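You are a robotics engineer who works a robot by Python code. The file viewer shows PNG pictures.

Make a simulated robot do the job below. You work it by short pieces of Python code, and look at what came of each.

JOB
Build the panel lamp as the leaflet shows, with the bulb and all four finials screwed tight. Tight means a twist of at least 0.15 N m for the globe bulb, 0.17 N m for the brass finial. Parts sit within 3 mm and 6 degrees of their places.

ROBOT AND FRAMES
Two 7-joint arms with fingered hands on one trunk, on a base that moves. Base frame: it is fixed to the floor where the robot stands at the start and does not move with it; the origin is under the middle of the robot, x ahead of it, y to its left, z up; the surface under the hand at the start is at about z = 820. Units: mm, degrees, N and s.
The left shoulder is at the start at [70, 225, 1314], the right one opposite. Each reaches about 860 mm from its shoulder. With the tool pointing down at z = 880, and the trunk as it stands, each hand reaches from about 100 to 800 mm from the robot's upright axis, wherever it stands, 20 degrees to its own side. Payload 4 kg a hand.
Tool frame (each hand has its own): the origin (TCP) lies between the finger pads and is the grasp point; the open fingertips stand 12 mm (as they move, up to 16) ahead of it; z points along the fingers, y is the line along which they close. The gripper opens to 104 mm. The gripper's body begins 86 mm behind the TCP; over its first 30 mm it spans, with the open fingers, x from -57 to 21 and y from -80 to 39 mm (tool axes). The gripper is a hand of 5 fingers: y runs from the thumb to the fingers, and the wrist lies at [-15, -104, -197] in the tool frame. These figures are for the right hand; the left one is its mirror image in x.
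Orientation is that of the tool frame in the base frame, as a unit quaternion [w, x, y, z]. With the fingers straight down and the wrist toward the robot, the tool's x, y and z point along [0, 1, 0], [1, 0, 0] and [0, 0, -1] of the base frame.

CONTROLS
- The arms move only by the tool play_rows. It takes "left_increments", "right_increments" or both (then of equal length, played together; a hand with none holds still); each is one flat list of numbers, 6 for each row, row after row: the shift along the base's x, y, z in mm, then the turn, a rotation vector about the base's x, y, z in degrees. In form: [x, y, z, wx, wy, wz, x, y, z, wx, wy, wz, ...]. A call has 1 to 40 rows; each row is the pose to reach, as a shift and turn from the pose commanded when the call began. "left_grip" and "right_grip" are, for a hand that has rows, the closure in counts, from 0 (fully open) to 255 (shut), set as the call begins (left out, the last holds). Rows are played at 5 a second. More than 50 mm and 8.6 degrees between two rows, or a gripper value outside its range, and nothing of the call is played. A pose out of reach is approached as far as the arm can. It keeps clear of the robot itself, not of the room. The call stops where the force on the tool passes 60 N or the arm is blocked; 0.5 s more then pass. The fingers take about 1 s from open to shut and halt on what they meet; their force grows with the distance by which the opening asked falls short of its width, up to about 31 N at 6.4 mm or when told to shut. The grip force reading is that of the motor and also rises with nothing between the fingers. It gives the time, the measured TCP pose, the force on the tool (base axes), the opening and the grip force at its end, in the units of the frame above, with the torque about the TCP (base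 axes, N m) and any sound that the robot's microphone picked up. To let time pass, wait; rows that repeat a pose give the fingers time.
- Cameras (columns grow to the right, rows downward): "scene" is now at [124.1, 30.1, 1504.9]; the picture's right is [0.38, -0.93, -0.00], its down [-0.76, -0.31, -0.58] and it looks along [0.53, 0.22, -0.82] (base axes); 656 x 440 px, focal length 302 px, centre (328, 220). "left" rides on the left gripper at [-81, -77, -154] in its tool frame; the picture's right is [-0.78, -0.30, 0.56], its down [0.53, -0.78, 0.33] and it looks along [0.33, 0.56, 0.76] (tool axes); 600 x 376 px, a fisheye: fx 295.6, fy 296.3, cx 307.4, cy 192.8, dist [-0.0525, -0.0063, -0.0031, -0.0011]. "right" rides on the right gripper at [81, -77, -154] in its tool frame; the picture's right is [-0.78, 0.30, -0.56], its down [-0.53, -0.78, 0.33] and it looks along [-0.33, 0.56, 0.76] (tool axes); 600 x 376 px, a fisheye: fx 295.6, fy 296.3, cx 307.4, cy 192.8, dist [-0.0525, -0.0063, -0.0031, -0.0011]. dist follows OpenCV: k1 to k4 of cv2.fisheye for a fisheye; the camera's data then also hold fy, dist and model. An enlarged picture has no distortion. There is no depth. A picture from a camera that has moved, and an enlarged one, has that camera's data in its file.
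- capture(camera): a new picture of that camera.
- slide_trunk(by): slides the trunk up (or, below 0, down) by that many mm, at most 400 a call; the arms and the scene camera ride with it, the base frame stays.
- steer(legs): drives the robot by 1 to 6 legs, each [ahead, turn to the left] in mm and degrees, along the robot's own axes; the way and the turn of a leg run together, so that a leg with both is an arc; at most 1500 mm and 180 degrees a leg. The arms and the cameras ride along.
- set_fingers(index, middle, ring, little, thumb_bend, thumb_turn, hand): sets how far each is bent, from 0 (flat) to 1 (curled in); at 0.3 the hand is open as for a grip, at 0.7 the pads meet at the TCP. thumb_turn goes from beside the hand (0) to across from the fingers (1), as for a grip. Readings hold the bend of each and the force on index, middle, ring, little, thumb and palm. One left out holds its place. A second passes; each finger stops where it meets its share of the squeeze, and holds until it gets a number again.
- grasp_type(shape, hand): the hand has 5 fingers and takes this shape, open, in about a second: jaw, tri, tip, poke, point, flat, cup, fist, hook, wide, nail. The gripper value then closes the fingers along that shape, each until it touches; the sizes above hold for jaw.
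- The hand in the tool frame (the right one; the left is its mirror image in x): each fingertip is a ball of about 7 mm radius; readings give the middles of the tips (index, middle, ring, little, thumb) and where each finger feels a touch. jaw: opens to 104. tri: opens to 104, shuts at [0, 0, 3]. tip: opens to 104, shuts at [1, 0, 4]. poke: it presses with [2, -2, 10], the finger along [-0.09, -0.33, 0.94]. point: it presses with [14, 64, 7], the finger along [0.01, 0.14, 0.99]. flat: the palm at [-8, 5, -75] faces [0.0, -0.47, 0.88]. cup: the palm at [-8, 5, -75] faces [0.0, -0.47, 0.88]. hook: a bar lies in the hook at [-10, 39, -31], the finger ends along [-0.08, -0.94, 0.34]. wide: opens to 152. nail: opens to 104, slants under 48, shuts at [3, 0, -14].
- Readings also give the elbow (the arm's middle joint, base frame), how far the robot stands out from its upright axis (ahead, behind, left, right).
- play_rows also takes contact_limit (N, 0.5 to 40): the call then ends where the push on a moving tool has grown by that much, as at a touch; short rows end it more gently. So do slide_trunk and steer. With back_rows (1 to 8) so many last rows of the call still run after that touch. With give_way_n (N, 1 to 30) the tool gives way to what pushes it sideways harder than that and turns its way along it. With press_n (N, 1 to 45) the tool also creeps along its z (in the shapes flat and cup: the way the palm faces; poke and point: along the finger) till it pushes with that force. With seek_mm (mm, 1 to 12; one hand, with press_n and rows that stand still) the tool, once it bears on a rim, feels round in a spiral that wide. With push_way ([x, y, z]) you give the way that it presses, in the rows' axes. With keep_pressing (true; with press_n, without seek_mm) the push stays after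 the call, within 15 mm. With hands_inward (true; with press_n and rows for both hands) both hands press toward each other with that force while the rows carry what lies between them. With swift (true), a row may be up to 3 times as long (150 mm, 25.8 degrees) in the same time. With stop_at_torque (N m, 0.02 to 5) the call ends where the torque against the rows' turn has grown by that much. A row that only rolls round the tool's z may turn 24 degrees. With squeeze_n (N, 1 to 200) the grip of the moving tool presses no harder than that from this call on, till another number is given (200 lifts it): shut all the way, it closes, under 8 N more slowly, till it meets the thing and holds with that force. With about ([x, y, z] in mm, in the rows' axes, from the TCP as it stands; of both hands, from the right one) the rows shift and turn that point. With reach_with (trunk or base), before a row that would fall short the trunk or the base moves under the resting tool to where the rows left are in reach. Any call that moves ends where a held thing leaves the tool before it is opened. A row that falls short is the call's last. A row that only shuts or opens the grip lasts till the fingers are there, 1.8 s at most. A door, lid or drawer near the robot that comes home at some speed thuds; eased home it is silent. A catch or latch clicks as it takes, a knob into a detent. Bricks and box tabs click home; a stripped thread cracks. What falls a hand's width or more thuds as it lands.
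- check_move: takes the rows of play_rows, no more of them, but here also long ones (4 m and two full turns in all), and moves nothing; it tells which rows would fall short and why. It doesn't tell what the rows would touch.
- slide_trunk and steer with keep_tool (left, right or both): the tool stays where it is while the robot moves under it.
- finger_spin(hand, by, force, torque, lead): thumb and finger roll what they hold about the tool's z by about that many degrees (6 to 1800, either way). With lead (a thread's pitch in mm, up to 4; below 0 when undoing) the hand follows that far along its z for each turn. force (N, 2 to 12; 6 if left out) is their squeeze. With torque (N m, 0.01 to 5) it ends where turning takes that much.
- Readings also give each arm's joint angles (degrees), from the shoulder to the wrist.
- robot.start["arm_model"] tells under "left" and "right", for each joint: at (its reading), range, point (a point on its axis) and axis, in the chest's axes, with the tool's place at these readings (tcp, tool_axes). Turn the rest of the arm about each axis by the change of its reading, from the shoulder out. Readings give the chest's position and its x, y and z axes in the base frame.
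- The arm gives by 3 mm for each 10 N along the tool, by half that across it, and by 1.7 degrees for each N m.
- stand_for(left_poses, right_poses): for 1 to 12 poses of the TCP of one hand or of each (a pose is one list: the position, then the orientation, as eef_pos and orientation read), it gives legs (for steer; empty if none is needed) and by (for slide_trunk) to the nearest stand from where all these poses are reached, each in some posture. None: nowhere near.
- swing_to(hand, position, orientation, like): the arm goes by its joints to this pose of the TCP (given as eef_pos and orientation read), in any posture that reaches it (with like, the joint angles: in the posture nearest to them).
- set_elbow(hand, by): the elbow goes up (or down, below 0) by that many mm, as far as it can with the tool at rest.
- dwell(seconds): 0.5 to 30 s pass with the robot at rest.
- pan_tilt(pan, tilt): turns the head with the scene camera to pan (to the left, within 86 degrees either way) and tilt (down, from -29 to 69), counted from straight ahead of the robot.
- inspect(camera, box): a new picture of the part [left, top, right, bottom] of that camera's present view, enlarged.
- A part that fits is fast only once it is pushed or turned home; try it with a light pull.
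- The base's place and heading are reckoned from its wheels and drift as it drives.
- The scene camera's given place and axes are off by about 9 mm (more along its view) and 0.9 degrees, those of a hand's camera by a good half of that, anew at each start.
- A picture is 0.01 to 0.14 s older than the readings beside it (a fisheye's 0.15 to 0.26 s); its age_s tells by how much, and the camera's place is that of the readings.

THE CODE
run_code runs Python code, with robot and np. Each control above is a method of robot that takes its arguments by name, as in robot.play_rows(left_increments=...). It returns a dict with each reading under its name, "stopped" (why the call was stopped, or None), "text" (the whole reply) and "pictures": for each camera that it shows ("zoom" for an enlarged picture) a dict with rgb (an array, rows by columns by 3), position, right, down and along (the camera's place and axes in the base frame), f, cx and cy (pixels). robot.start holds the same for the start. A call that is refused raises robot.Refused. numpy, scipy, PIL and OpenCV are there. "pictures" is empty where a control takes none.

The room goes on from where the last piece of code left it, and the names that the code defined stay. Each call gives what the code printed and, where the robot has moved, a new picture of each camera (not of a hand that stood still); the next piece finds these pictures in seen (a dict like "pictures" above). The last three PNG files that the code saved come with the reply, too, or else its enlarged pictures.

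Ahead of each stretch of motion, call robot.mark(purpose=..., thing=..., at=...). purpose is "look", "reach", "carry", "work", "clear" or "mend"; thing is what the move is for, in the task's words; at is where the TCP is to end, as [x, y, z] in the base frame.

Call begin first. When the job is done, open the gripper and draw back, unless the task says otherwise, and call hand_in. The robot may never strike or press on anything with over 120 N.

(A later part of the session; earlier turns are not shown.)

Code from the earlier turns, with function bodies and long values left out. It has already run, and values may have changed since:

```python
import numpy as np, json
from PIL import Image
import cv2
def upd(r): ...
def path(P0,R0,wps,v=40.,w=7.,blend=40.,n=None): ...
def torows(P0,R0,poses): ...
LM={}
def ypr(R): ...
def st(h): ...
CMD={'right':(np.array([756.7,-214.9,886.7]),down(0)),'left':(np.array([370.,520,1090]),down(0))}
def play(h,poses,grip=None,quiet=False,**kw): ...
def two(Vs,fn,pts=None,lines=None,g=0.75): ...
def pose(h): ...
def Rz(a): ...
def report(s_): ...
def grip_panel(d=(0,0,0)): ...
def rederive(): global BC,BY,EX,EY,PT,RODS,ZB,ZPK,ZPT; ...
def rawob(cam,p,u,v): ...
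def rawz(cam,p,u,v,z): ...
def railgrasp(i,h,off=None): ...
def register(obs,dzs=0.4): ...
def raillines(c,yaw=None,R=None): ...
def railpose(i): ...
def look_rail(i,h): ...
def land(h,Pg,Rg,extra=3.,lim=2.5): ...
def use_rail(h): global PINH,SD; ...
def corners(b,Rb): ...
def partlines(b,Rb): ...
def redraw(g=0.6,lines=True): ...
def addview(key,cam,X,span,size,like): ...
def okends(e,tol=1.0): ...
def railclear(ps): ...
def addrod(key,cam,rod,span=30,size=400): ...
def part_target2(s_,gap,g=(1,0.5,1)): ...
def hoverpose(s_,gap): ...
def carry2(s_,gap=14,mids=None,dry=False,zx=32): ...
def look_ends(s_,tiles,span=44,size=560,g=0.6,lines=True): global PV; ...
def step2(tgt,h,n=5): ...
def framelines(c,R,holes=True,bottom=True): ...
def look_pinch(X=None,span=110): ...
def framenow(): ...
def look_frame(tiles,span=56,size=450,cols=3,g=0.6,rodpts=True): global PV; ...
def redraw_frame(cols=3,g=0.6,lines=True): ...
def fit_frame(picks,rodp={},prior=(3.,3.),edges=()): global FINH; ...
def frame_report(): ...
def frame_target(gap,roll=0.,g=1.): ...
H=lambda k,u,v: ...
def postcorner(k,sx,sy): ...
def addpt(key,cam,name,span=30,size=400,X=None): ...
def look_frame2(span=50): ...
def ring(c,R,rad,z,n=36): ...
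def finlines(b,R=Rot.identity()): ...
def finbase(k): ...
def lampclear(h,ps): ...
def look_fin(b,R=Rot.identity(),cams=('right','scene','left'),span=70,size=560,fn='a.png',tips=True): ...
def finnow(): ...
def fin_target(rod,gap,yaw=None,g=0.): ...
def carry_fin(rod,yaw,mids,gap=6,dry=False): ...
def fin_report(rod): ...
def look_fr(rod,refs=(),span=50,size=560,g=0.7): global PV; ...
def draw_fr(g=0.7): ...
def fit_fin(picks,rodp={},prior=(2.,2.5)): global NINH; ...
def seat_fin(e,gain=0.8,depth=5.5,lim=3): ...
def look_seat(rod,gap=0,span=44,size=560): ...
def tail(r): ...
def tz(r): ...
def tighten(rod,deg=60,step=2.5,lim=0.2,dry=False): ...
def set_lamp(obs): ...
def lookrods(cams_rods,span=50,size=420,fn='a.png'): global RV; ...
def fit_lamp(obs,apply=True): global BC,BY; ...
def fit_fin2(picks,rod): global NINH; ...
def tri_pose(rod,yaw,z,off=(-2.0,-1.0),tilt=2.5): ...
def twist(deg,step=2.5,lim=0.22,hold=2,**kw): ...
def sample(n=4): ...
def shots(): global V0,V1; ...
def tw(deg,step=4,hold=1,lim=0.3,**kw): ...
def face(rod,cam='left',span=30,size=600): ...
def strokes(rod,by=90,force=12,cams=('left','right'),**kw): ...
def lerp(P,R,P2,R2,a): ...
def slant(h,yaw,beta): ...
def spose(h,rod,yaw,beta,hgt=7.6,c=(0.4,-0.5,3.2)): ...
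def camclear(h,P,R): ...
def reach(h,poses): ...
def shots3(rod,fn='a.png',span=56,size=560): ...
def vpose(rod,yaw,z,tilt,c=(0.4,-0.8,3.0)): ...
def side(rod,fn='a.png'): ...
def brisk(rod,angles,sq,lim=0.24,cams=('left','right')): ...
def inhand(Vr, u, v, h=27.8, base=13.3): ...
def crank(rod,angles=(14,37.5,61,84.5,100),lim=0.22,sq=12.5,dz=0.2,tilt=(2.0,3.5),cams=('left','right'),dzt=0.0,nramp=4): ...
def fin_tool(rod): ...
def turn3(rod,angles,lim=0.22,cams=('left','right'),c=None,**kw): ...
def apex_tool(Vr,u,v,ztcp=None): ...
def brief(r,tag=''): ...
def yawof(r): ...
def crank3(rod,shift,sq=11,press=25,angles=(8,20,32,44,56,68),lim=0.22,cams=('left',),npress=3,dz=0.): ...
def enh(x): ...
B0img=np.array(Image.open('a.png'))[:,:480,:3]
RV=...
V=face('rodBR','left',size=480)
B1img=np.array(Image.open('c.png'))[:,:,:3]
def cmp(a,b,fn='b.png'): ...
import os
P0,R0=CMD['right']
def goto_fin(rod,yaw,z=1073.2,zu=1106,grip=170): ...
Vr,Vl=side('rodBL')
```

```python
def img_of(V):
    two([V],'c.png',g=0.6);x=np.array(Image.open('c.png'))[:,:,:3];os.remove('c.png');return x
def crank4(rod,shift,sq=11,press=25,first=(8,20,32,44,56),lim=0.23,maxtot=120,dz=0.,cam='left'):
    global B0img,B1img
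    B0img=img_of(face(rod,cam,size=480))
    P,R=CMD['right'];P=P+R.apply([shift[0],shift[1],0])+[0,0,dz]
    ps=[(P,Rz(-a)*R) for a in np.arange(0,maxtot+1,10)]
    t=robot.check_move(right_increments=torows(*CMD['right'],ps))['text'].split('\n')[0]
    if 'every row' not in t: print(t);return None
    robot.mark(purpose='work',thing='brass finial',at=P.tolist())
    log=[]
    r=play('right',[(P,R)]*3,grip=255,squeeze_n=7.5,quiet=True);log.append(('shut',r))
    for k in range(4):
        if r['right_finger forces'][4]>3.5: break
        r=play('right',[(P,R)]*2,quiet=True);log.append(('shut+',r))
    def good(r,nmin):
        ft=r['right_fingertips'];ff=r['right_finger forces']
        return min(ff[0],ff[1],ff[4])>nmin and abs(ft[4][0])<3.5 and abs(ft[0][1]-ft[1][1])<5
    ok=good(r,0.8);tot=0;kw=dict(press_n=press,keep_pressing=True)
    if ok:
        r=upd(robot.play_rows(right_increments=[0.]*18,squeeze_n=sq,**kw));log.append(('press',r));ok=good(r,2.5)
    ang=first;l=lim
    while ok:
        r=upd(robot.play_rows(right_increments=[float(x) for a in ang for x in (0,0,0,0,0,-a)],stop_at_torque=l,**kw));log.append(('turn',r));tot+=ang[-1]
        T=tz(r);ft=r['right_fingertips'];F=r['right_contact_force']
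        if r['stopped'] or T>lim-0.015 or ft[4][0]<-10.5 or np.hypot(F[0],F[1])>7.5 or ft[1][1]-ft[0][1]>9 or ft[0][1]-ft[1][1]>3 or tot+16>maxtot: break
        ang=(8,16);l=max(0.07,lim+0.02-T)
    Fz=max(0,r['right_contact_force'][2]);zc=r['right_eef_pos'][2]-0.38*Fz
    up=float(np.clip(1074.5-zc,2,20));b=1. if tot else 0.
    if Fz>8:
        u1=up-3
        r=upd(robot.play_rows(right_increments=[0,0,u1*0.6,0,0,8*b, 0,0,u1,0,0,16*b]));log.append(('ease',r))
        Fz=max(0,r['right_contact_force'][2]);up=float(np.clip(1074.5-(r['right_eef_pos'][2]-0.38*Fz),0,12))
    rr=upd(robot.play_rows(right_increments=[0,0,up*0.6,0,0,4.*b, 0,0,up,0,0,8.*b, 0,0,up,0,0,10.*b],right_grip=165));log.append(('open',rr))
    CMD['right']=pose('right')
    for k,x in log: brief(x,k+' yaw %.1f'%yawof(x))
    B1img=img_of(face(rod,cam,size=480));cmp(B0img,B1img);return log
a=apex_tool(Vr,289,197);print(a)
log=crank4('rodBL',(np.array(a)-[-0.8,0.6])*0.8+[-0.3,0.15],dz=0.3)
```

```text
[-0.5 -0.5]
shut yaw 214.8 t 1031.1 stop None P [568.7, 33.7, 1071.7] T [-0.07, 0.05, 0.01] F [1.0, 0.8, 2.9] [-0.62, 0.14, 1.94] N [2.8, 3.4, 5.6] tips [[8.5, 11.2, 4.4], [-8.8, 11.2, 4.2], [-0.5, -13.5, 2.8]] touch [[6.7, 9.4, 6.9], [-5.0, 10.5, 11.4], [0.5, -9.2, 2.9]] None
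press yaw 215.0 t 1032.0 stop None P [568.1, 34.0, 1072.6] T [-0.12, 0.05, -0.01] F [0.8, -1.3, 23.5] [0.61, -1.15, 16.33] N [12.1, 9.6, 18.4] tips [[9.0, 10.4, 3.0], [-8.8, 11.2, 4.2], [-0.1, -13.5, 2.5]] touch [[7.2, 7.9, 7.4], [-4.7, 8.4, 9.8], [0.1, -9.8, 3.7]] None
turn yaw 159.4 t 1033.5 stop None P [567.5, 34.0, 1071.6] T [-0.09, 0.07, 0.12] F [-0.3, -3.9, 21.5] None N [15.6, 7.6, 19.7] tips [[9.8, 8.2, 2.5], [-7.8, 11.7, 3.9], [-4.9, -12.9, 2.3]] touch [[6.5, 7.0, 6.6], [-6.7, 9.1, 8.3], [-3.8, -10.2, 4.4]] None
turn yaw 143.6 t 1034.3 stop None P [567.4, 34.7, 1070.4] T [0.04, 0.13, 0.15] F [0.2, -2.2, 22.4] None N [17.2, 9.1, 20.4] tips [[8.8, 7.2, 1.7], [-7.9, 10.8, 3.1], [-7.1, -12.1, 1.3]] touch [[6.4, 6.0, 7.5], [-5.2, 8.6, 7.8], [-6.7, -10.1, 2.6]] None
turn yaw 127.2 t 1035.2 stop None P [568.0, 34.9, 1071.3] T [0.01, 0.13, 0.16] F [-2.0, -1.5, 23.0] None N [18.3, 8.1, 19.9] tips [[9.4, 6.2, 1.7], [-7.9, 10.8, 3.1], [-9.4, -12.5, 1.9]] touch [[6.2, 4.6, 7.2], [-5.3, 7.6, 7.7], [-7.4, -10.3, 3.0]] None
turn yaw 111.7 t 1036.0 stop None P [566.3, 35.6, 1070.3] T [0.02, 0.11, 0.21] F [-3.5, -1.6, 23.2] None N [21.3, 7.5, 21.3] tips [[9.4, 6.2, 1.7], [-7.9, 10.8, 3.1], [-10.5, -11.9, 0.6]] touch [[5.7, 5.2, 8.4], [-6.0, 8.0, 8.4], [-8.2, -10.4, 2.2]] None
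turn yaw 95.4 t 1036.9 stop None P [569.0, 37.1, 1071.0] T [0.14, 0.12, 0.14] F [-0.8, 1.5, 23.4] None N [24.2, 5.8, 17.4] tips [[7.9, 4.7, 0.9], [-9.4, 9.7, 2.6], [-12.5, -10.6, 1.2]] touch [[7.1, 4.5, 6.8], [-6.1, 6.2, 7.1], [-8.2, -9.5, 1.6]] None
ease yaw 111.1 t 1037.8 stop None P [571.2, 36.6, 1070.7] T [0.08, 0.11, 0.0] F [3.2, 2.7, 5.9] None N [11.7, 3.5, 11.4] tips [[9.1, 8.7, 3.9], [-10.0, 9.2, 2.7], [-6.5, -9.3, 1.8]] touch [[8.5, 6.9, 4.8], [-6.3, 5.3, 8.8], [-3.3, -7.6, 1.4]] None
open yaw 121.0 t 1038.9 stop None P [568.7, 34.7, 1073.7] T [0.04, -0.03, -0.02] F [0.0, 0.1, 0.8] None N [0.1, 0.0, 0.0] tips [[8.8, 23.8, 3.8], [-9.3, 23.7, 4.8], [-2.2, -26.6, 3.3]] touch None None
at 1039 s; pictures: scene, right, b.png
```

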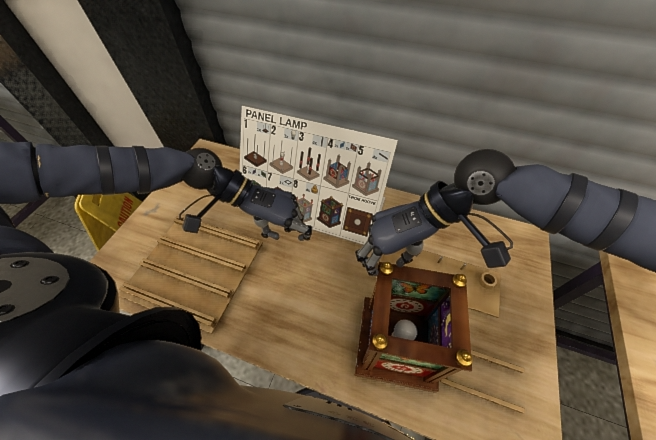

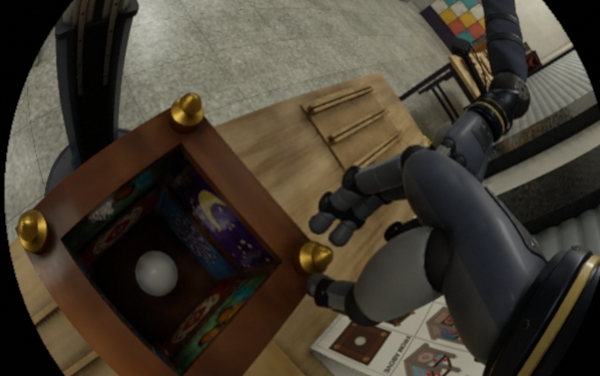

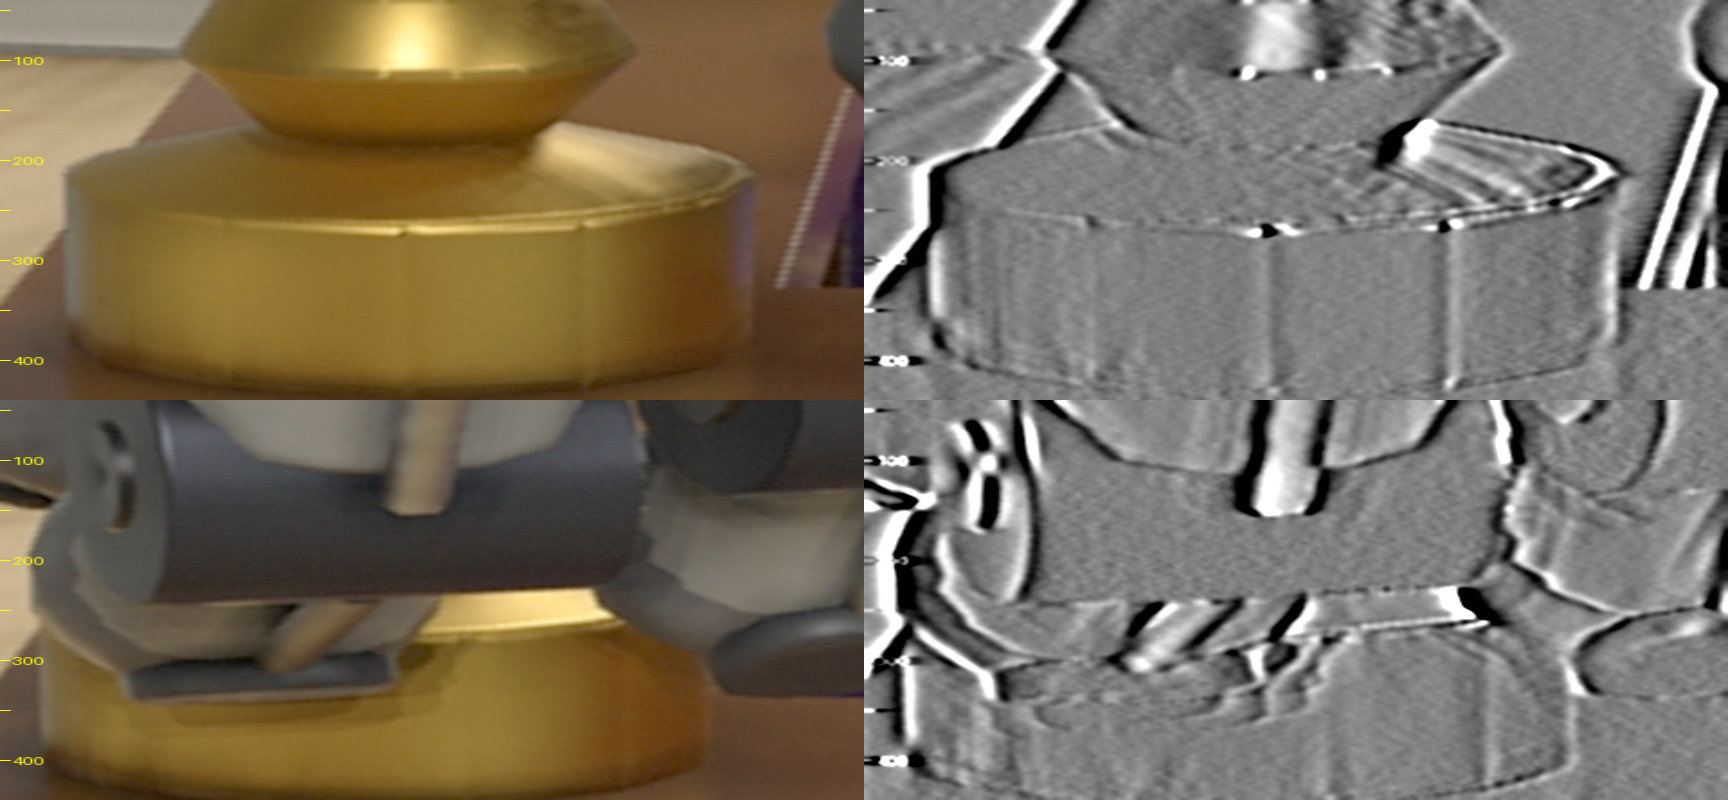

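```python
def back(rod,yaw,P=None,grip=185):
    Pn,R=vpose(rod,yaw,1073.0,0,c=(-0.8,0.6,3))
    if P is None: P=Pn
    robot.mark(purpose='reach',thing='brass finial',at=np.array(P).tolist())
    ps=path(*CMD['right'],[(np.array(P),R)],w=8.3);ps+=[ps[-1]]
    r=play('right',ps,grip=grip,quiet=True);brief(r);return r
r=back('rodBL',215,[569.0,34.2,1072.8],grip=175)
B1img=img_of(face('rodBL','left',size=480));cmp(B0img,B1img)
Vr,Vl=side('rodBL')
```

```text
t 1042.0 stop None P [569.3, 34.5, 1072.6] T [-0.01, 0.02, 0.04] F [0.0, 0.1, -0.5] None N [0.0, 0.1, 0.0] tips [[8.8, 23.8, 3.8], [-9.3, 23.7, 4.8], [0.1, -25.4, 3.1]] touch None None
at 1042 s; pictures: scene, right, b.png, a.png
```

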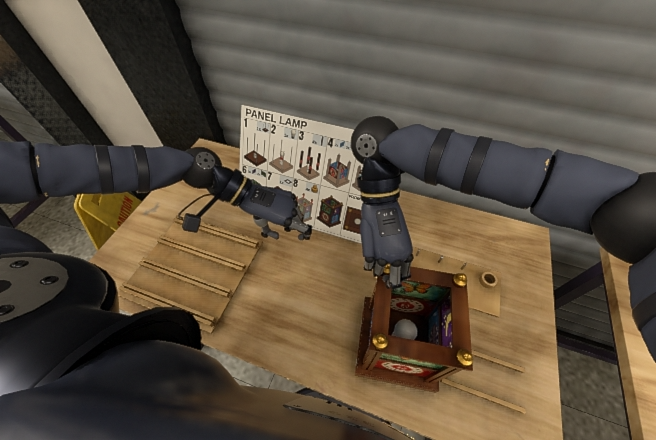

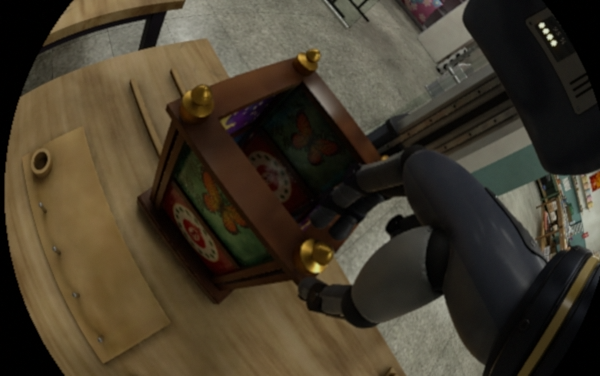

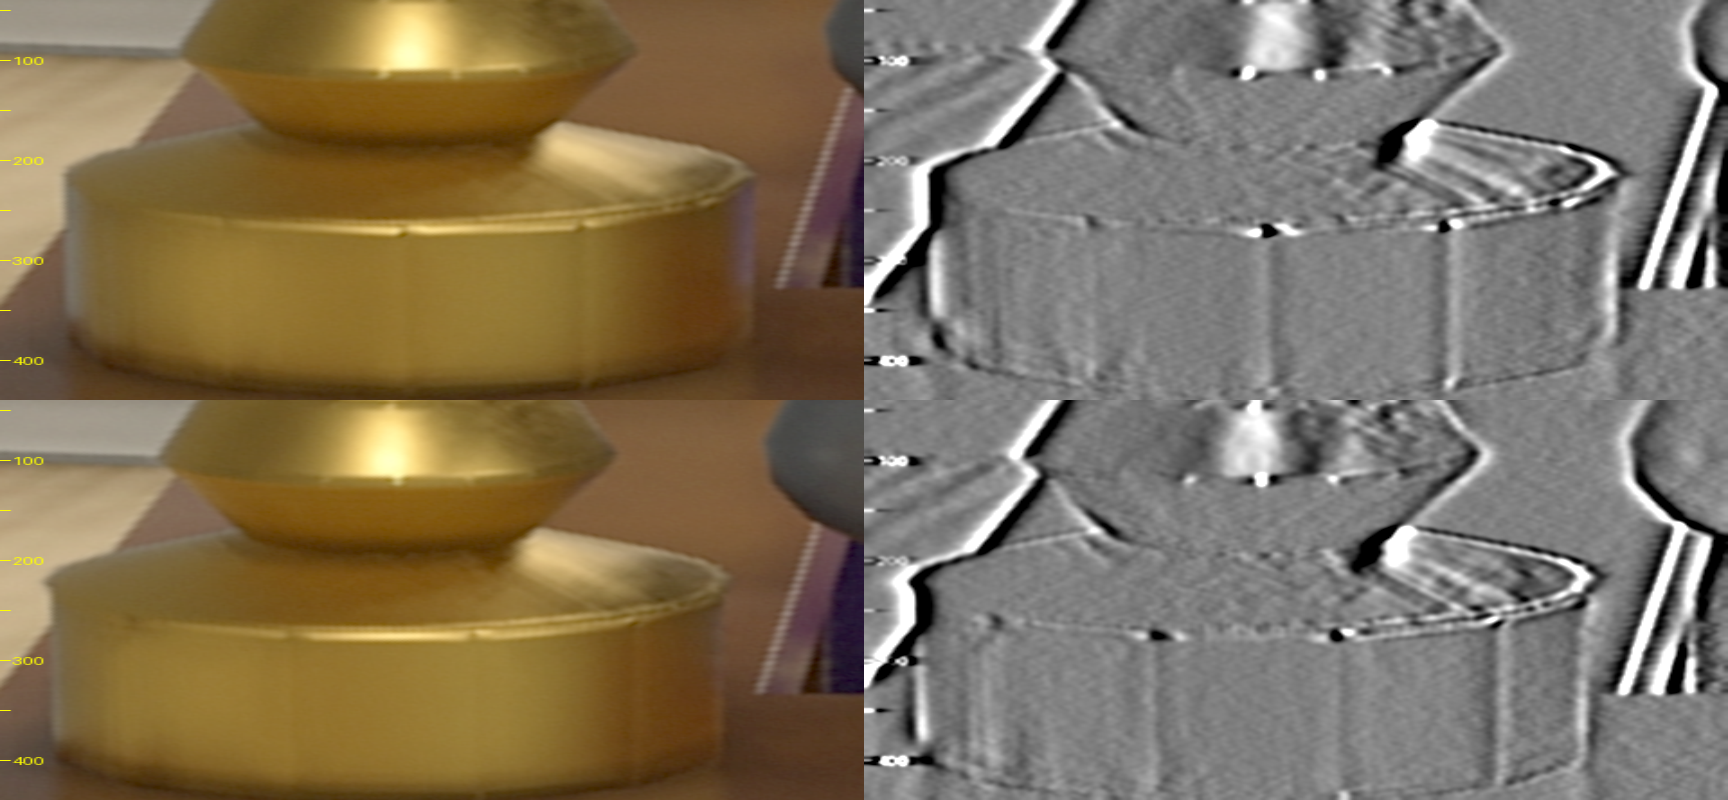

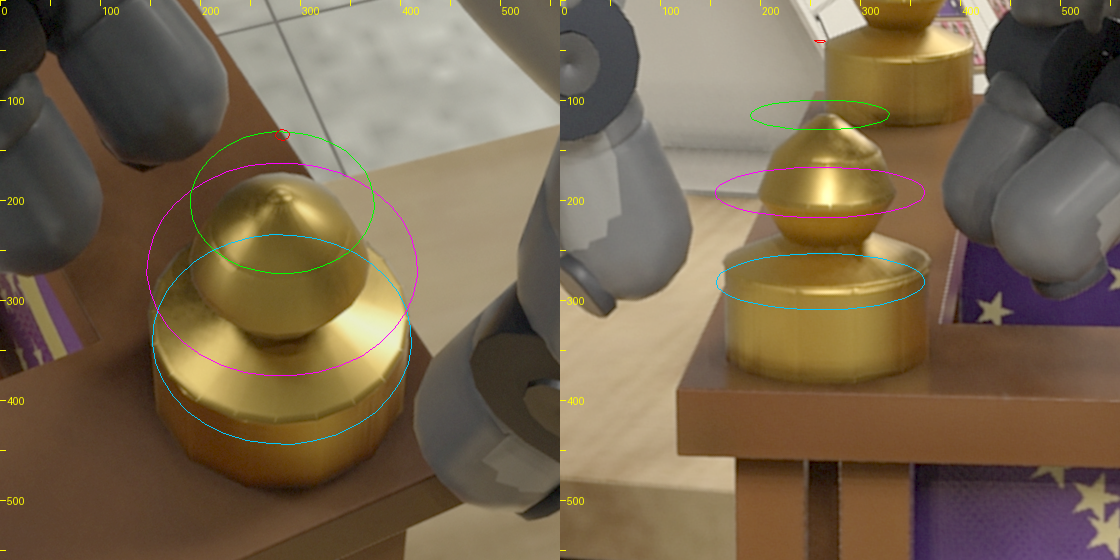

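```python
log=crank4('rodBL',(0,0),first=(8,20,32,44,56,64),lim=0.22,maxtot=100)
```

```text
shut yaw 214.8 t 1043.7 stop None P [568.8, 33.5, 1073.6] T [-0.08, 0.04, 0.0] F [-1.2, 0.7, 2.6] [-0.8, -0.25, 1.19] N [4.9, 3.7, 7.2] tips [[8.4, 10.2, 3.4], [-9.2, 11.3, 3.6], [-0.5, -14.5, 3.0]] touch [[6.7, 6.7, 6.4], [-5.2, 8.5, 11.1], [1.2, -9.3, 3.5]] None
press yaw 214.8 t 1044.5 stop None P [567.4, 34.1, 1071.8] T [-0.12, 0.07, -0.02] F [-0.8, -1.8, 24.4] [-0.76, -1.24, 15.16] N [14.8, 11.7, 16.5] tips [[8.7, 8.5, 4.3], [-9.0, 11.1, 4.3], [-1.6, -14.2, 3.2]] touch [[7.0, 7.1, 7.5], [-4.9, 9.4, 10.4], [-0.2, -10.6, 3.8]] None
turn yaw 176.8 t 1046.2 stop stopped in row 5 (right hand): the torque grew by the amount asked; the commanded pose is now the measured one P [567.2, 30.8, 1072.6] T [-0.13, 0.12, 0.19] F [-1.2, -5.4, 6.5] None N [15.6, 9.9, 14.2] tips [[9.1, 5.6, 2.2], [-7.8, 13.4, 4.2], [-7.9, -13.3, 2.8]] touch [[4.8, 6.6, 9.2], [-5.7, 10.3, 9.3], [-5.7, -8.8, 1.9]] None
open yaw 186.0 t 1047.3 stop None P [570.2, 33.0, 1073.5] T [0.0, 0.01, -0.01] F [1.0, -0.4, -0.7] None N [0.1, 0.0, 0.0] tips [[8.5, 22.8, 2.7], [-8.8, 26.1, 3.1], [-4.0, -24.8, 3.3]] touch None None
at 1047 s; pictures: scene, right, b.png
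```

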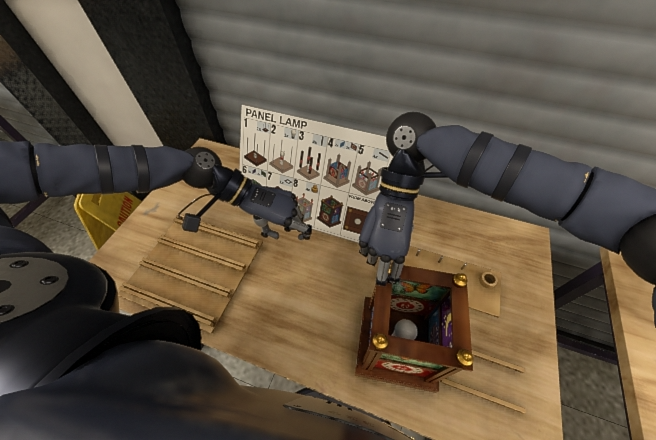

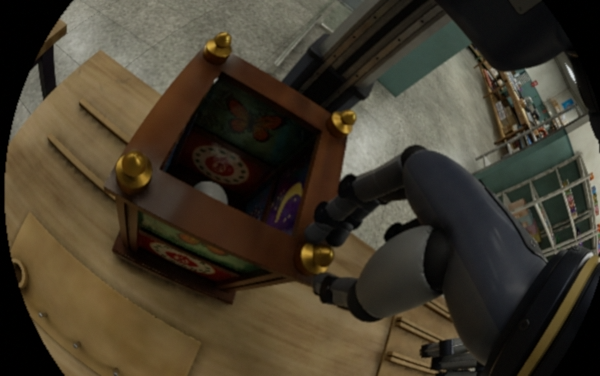

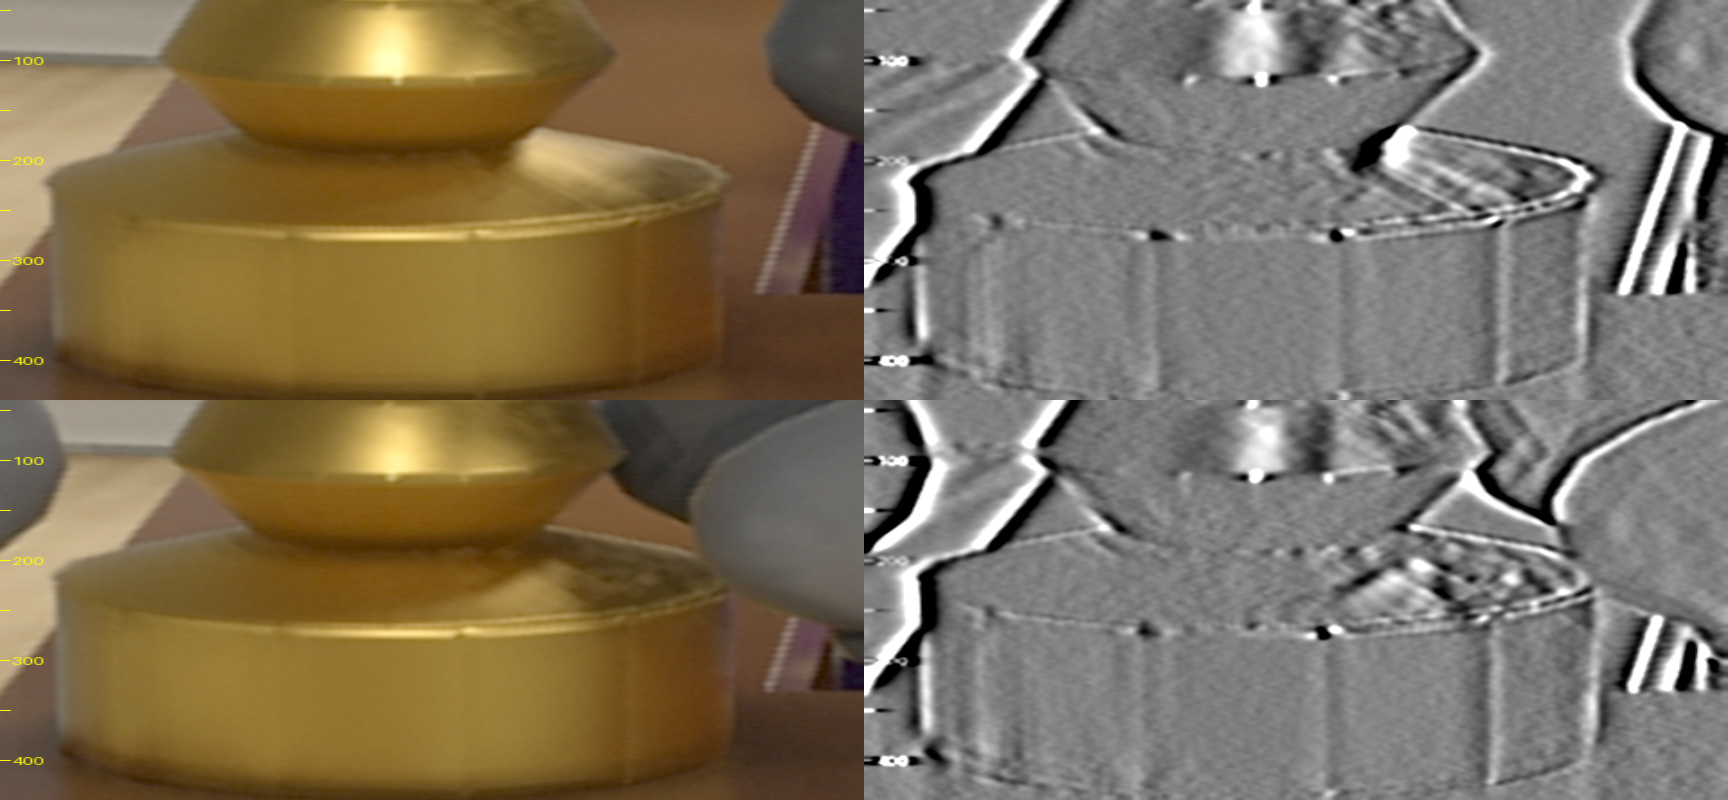

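```python
Vr,Vl=side('rodBL');print(pose('right')[0])
```

```text
[ 569.33   32.91 1073.46]
at 1047 s; pictures: a.png
```

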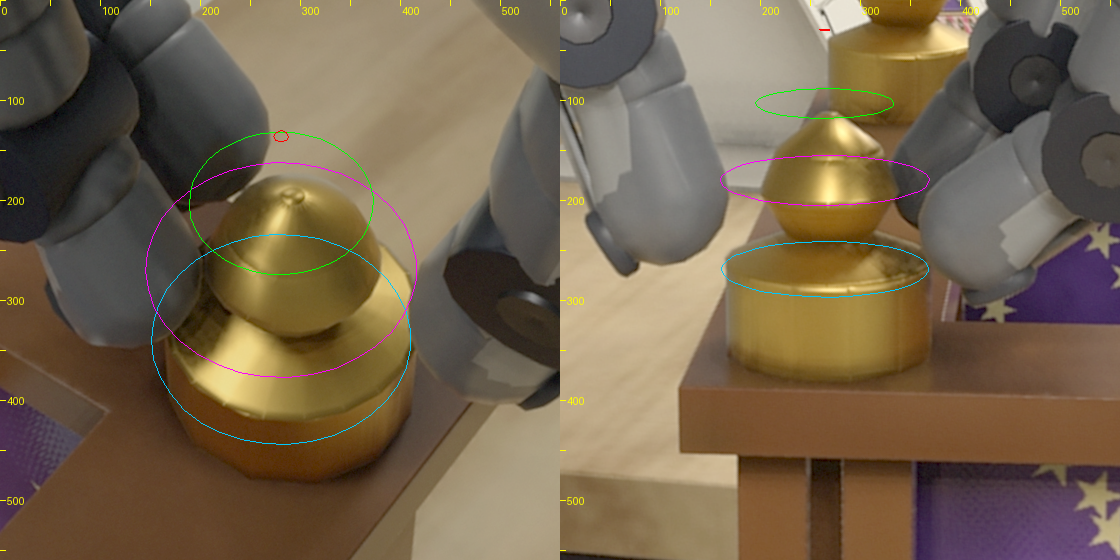

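```python
print(apex_tool(Vr,293,197))
log=crank4('rodBL',(-1.4,0.0),first=(8,20,32,44,56,64),lim=0.26,maxtot=70,dz=-0.5)
```

```text
[-1.64  0.1 ]
shut yaw 185.8 t 1048.4 stop None P [568.3, 33.9, 1074.6] T [0.01, 0.02, 0.0] F [-1.0, 0.2, 2.1] [-0.02, -0.02, 0.12] N [0.0, 1.8, 1.1] tips [[8.7, 14.1, 3.5], [-8.5, 11.4, 4.0], [-0.1, -14.7, 3.4]] touch [None, [-6.2, 9.5, 11.5], [-0.2, -8.8, 4.2]] None
shut+ yaw 185.8 t 1049.3 stop None P [568.0, 34.1, 1074.6] T [0.02, 0.06, 0.02] F [-1.7, -0.2, 0.3] [-1.02, -0.06, 0.62] N [3.4, 3.9, 4.8] tips [[8.6, 9.0, 4.0], [-8.5, 11.4, 4.0], [-0.1, -14.7, 3.4]] touch [[5.4, 4.1, 4.1], [-5.0, 9.3, 11.5], [-0.1, -9.1, 2.4]] None
press yaw 185.8 t 1050.4 stop None P [567.7, 33.4, 1071.8] T [-0.08, 0.11, -0.02] F [-0.8, -1.2, 22.7] [-0.96, -0.91, 16.17] N [16.2, 9.6, 14.8] tips [[8.0, 7.2, 2.6], [-8.4, 9.1, 2.9], [-0.1, -14.7, 3.4]] touch [[6.9, 4.7, 7.3], [-6.3, 7.5, 8.6], [-0.8, -11.6, 3.2]] None
turn yaw 122.5 t 1053.2 stop None P [563.0, 33.1, 1070.6] T [0.0, 0.14, 0.24] F [-7.4, -5.8, 23.8] None N [23.4, 12.8, 19.6] tips [[8.7, 2.2, 2.4], [-8.9, 11.8, 3.6], [-11.7, -13.8, 0.9]] touch [[5.4, 3.5, 9.1], [-8.5, 7.8, 5.9], [-9.5, -11.2, 1.8]] None
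ease yaw 138.4 t 1054.0 stop None P [565.7, 32.4, 1070.9] T [0.06, 0.2, 0.05] F [-2.9, -0.4, 6.0] None N [15.1, 7.7, 12.8] tips [[8.4, 5.8, 2.9], [-8.7, 12.2, 4.2], [-7.1, -13.7, 2.1]] touch [[5.1, 5.2, 7.5], [-5.9, 8.0, 8.7], [-4.8, -10.2, 1.9]] None
open yaw 147.9 t 1055.1 stop None P [569.9, 33.7, 1074.7] T [0.01, 0.01, 0.0] F [-0.1, 0.5, -0.3] None N [0.0, 0.1, 0.0] tips [[9.6, 27.9, 3.2], [-9.1, 24.9, 4.0], [-2.6, -26.0, 3.2]] touch None None
at 1055 s; pictures: scene, right, b.png
```

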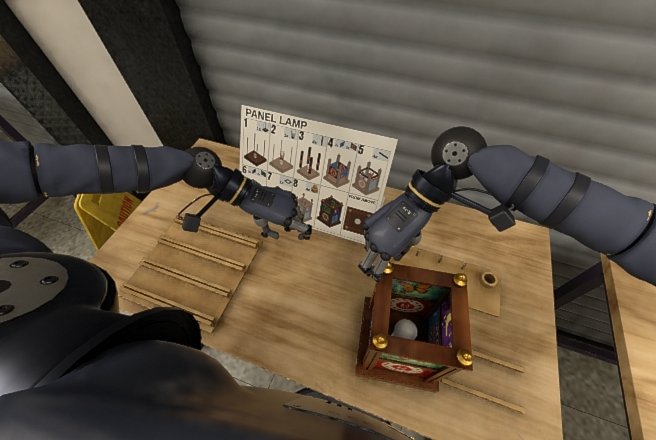

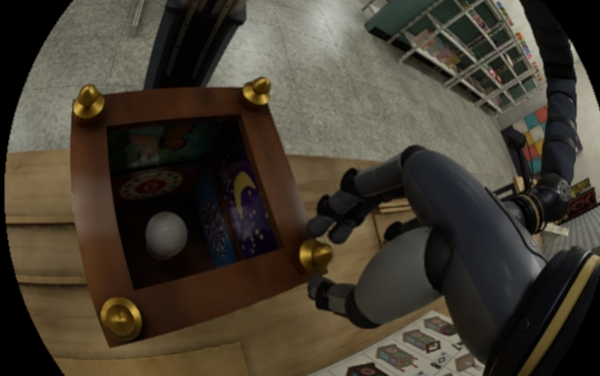

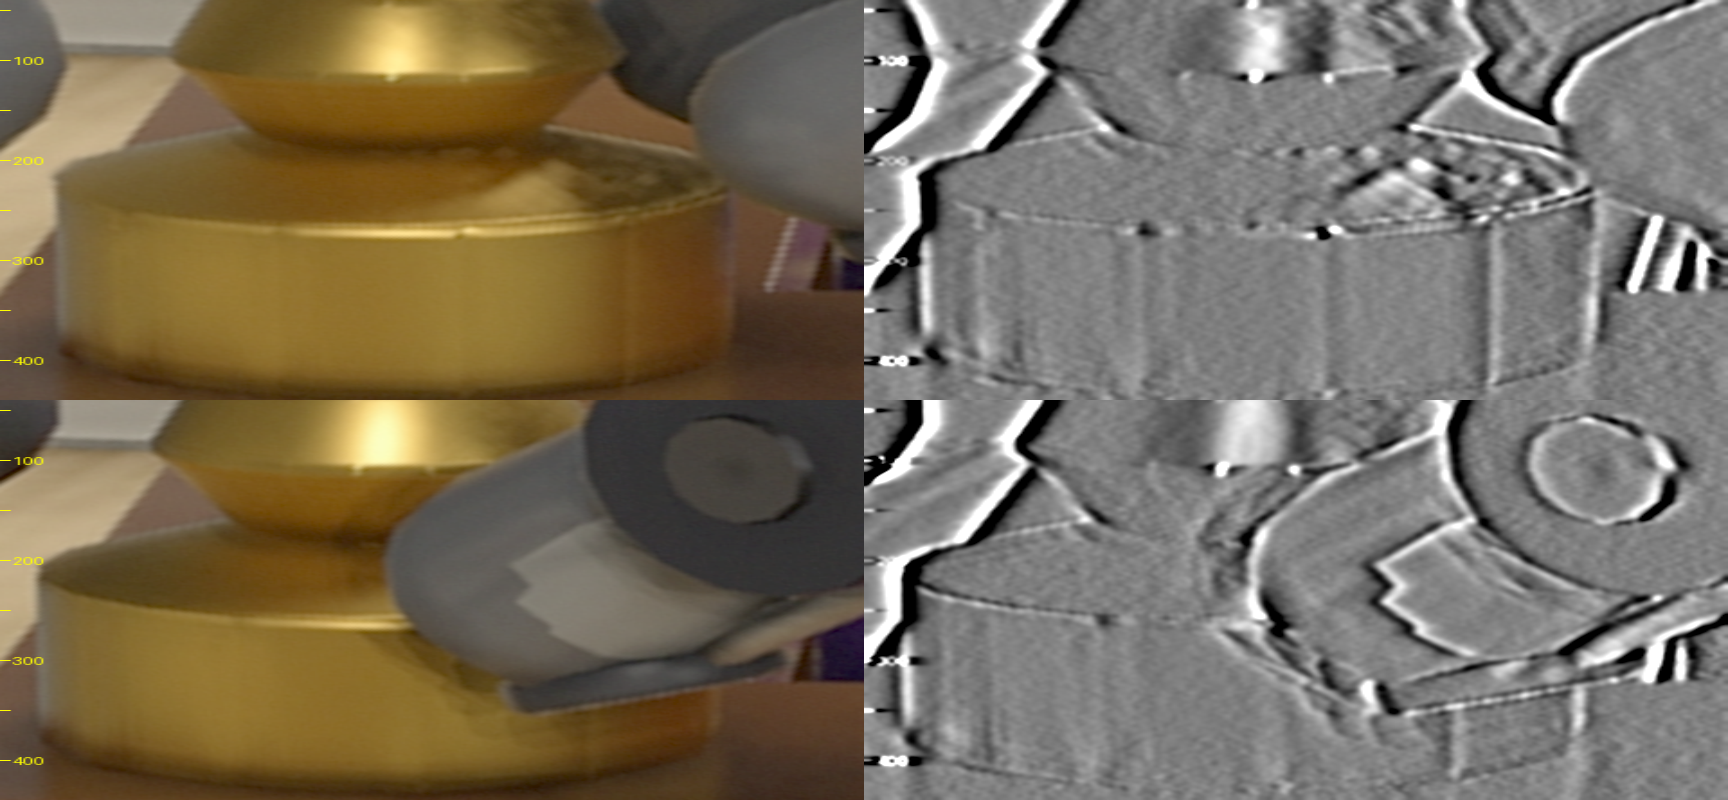

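```python
LM['rodFL']=LM['rodFL']+[0.8,0,0];LM['rodFR']=LM['rodFR']+[0.5,0,0]
def goto_fin(rod,yaw,z=1073.2,zu=1106,grip=170):
    P0,R0=CMD['right'];P,R=vpose(rod,yaw,z,0,c=(-0.5,0.6,3))
    wps=[(np.r_[P0[:2],zu],R0),(np.r_[P[:2],zu],R),(P,R)]
    ps=path(P0,R0,wps,v=20,w=8,blend=7)
    ps+=[ps[-1]]
    t=robot.check_move(right_increments=torows(P0,R0,ps))['text'].split('\n')[0]
    if 'every row' not in t: print(t);return None
    print(np.array([p for p,_ in ps]).round(1).tolist())
    robot.mark(purpose='reach',thing='brass finial',at=P.tolist())
    r=play('right',ps,grip=grip,quiet=True);brief(r);return r
r=goto_fin('rodFL',215)
Vr,Vl=side('rodFL')
```

```text
[[569.0, 33.6, 1079.7], [569.0, 33.6, 1096.4], [562.1, 32.1, 1106.0], [547.9, 28.9, 1106.0], [533.7, 25.8, 1106.0], [519.6, 22.6, 1106.0], [505.4, 19.5, 1106.0], [491.3, 16.4, 1106.0], [477.1, 13.2, 1106.0], [462.9, 10.1, 1106.0], [448.8, 6.9, 1106.0], [442.4, 5.5, 1095.7], [442.4, 5.5, 1079.1], [442.4, 5.5, 1073.2], [442.4, 5.5, 1073.2]]
 t 1058.3 stop None P [443.6, 6.1, 1072.3] T [-0.01, 0.01, -0.03] F [0.6, 0.0, -0.3] None N [0.0, 0.0, 0.0] tips [[9.0, 25.2, 2.9], [-8.8, 24.1, 4.3], [-0.3, -25.7, 3.4]] touch None None
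at 1058 s; pictures: scene, right, a.png
```

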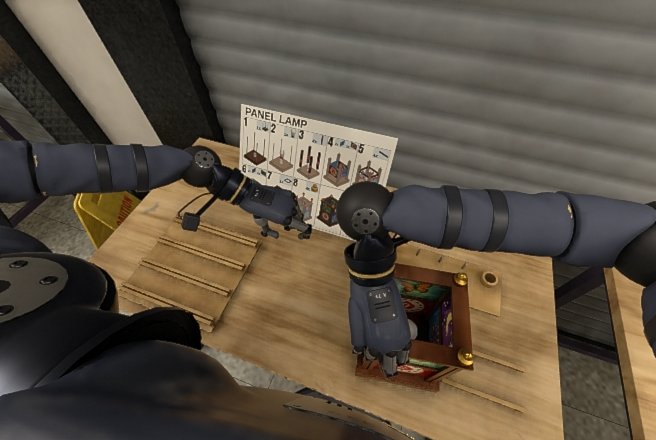

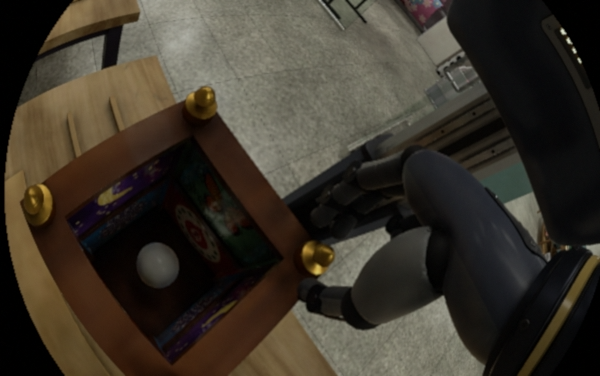

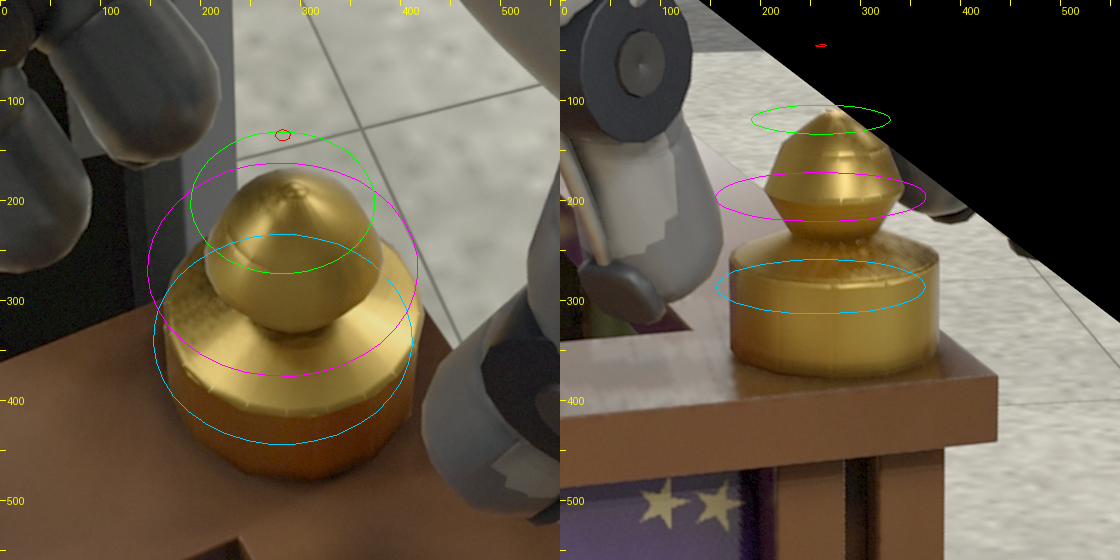

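```python
a=apex_tool(Vr,297,190);print(a)
log=crank4('rodFL',np.array(a)+[0.1,-0.6]-[-0.4,0.6],lim=0.25,maxtot=120,dz=0.0)
```

```text
[-1.73 -0.53]
shut yaw 215.1 t 1059.5 stop None P [443.4, 7.2, 1073.2] T [-0.01, -0.01, 0.02] F [0.3, -0.3, 0.8] [-0.2, 0.19, 0.34] N [0.3, 0.2, 1.0] tips [[9.1, 15.6, 4.9], [-8.7, 16.0, 3.9], [-0.1, -12.9, 3.2]] touch [[7.7, 11.7, 9.9], None, [0.4, -8.9, 8.0]] None
shut+ yaw 215.1 t 1060.4 stop None P [443.7, 8.2, 1073.8] T [-0.02, 0.09, -0.02] F [1.2, -0.6, 2.1] [0.51, -0.31, 1.97] N [4.4, 2.9, 7.1] tips [[8.9, 12.2, 4.2], [-8.7, 16.0, 3.9], [0.4, -10.9, 3.3]] touch [[7.2, 10.3, 5.6], [-3.4, 13.0, 11.4], [0.2, -6.5, 1.8]] None
press yaw 215.3 t 1061.3 stop None P [443.4, 7.5, 1071.4] T [-0.13, 0.06, 0.03] F [4.0, -1.0, 25.1] [2.79, -0.85, 16.9] N [13.8, 6.6, 21.0] tips [[8.8, 11.4, 2.6], [-8.9, 15.1, 2.5], [0.4, -10.9, 3.3]] touch [[6.4, 10.6, 7.5], [-6.2, 12.0, 10.8], [0.0, -7.6, 5.1]] None
turn yaw 159.7 t 1063.5 stop None P [442.4, 5.3, 1069.2] T [0.0, 0.14, 0.23] F [0.4, -9.4, 24.2] None N [19.4, 13.1, 21.7] tips [[8.5, 6.4, 1.6], [-9.0, 16.0, 2.8], [-9.6, -9.9, 1.1]] touch [[6.5, 6.8, 9.4], [-7.4, 13.0, 6.8], [-8.1, -7.1, 1.6]] None
ease yaw 175.4 t 1064.4 stop None P [443.5, 4.9, 1072.1] T [-0.04, 0.12, 0.1] F [2.2, -3.1, 0.0] None N [12.7, 6.5, 13.1] tips [[10.7, 10.0, 3.5], [-10.3, 14.3, 3.7], [-4.5, -10.4, 2.0]] touch [[6.8, 10.8, 9.8], [-7.0, 12.7, 8.8], [-2.8, -6.1, 2.1]] None
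open yaw 185.1 t 1065.5 stop None P [444.6, 6.4, 1074.3] T [0.03, -0.02, 0.01] F [0.1, -0.3, 0.0] None N [0.1, 0.0, 0.0] tips [[10.0, 25.1, 2.8], [-9.0, 25.9, 2.9], [-0.8, -25.4, 2.7]] touch None None
at 1065 s; pictures: scene, right, b.png
```

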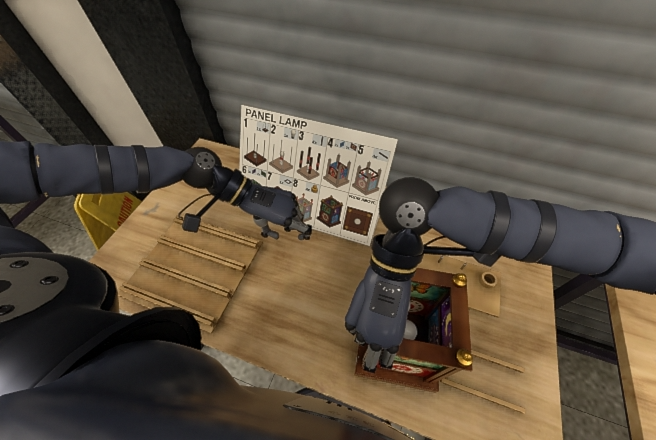

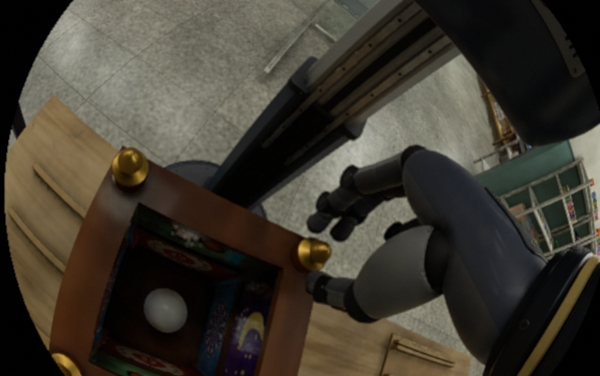

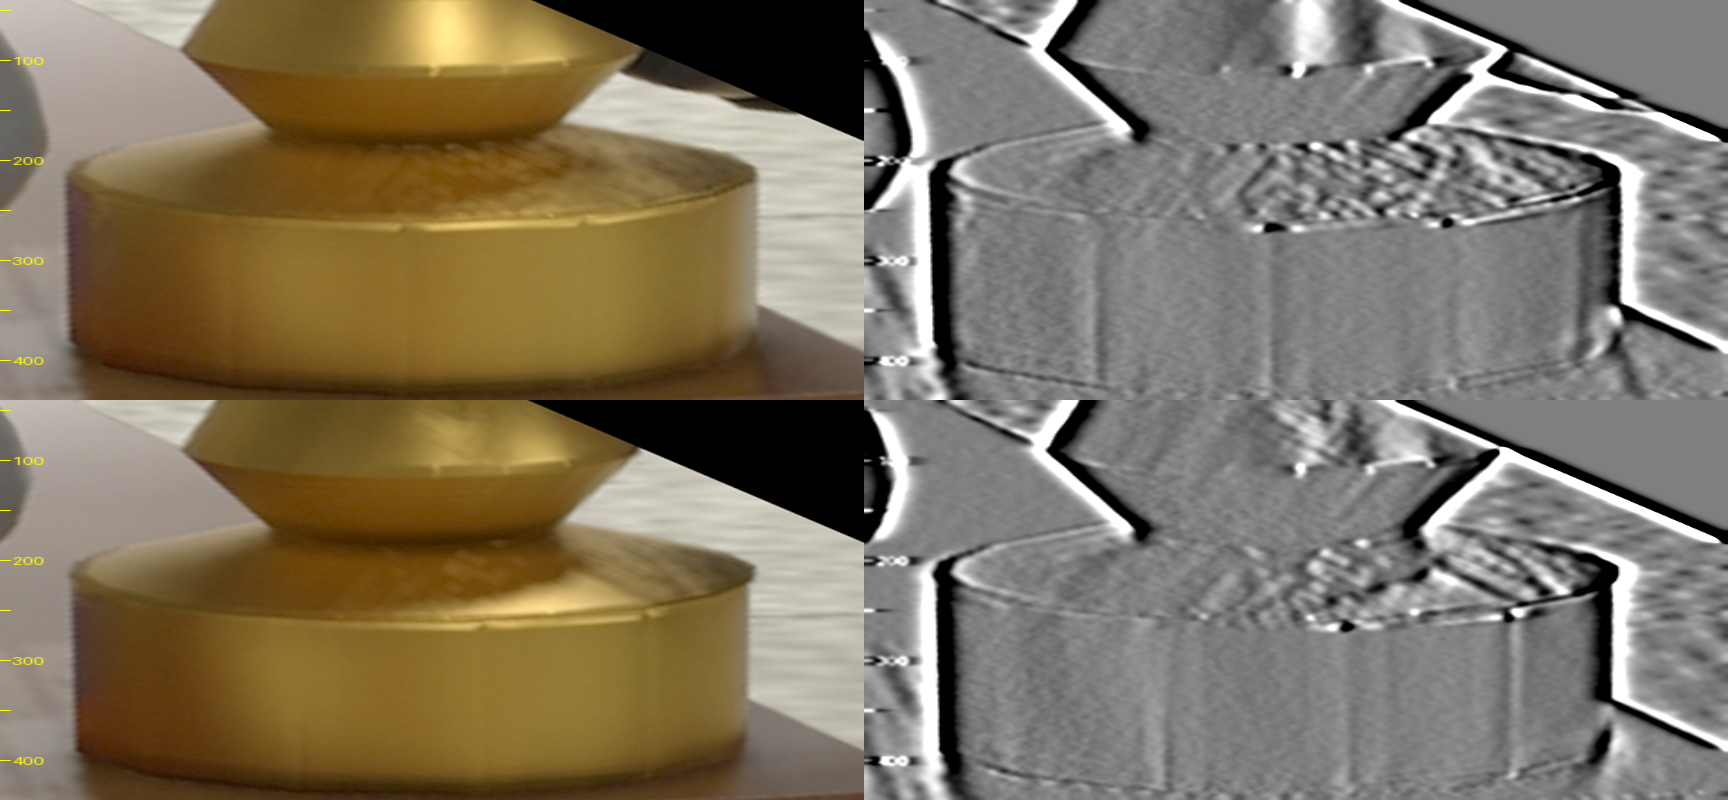

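```python
r=goto_fin('rodFR',215)
Vr,Vl=side('rodFR')
```

```text
[[443.9, 6.9, 1080.8], [443.9, 6.9, 1097.4], [446.0, -3.0, 1106.0], [449.8, -21.3, 1106.0], [453.6, -39.7, 1106.0], [457.4, -58.0, 1106.0], [461.2, -76.4, 1106.0], [465.0, -94.7, 1106.0], [468.8, -113.1, 1106.0], [470.6, -121.3, 1095.7], [470.6, -121.3, 1079.1], [470.6, -121.3, 1073.2], [470.6, -121.3, 1073.2]]
 t 1068.3 stop None P [471.2, -120.8, 1073.4] T [0.0, 0.02, -0.03] F [-1.0, 0.2, -0.4] None N [0.0, 0.1, 0.0] tips [[8.4, 23.9, 3.0], [-9.2, 23.6, 2.6], [-0.2, -25.2, 3.2]] touch None None
at 1068 s; pictures: scene, right, a.png
```

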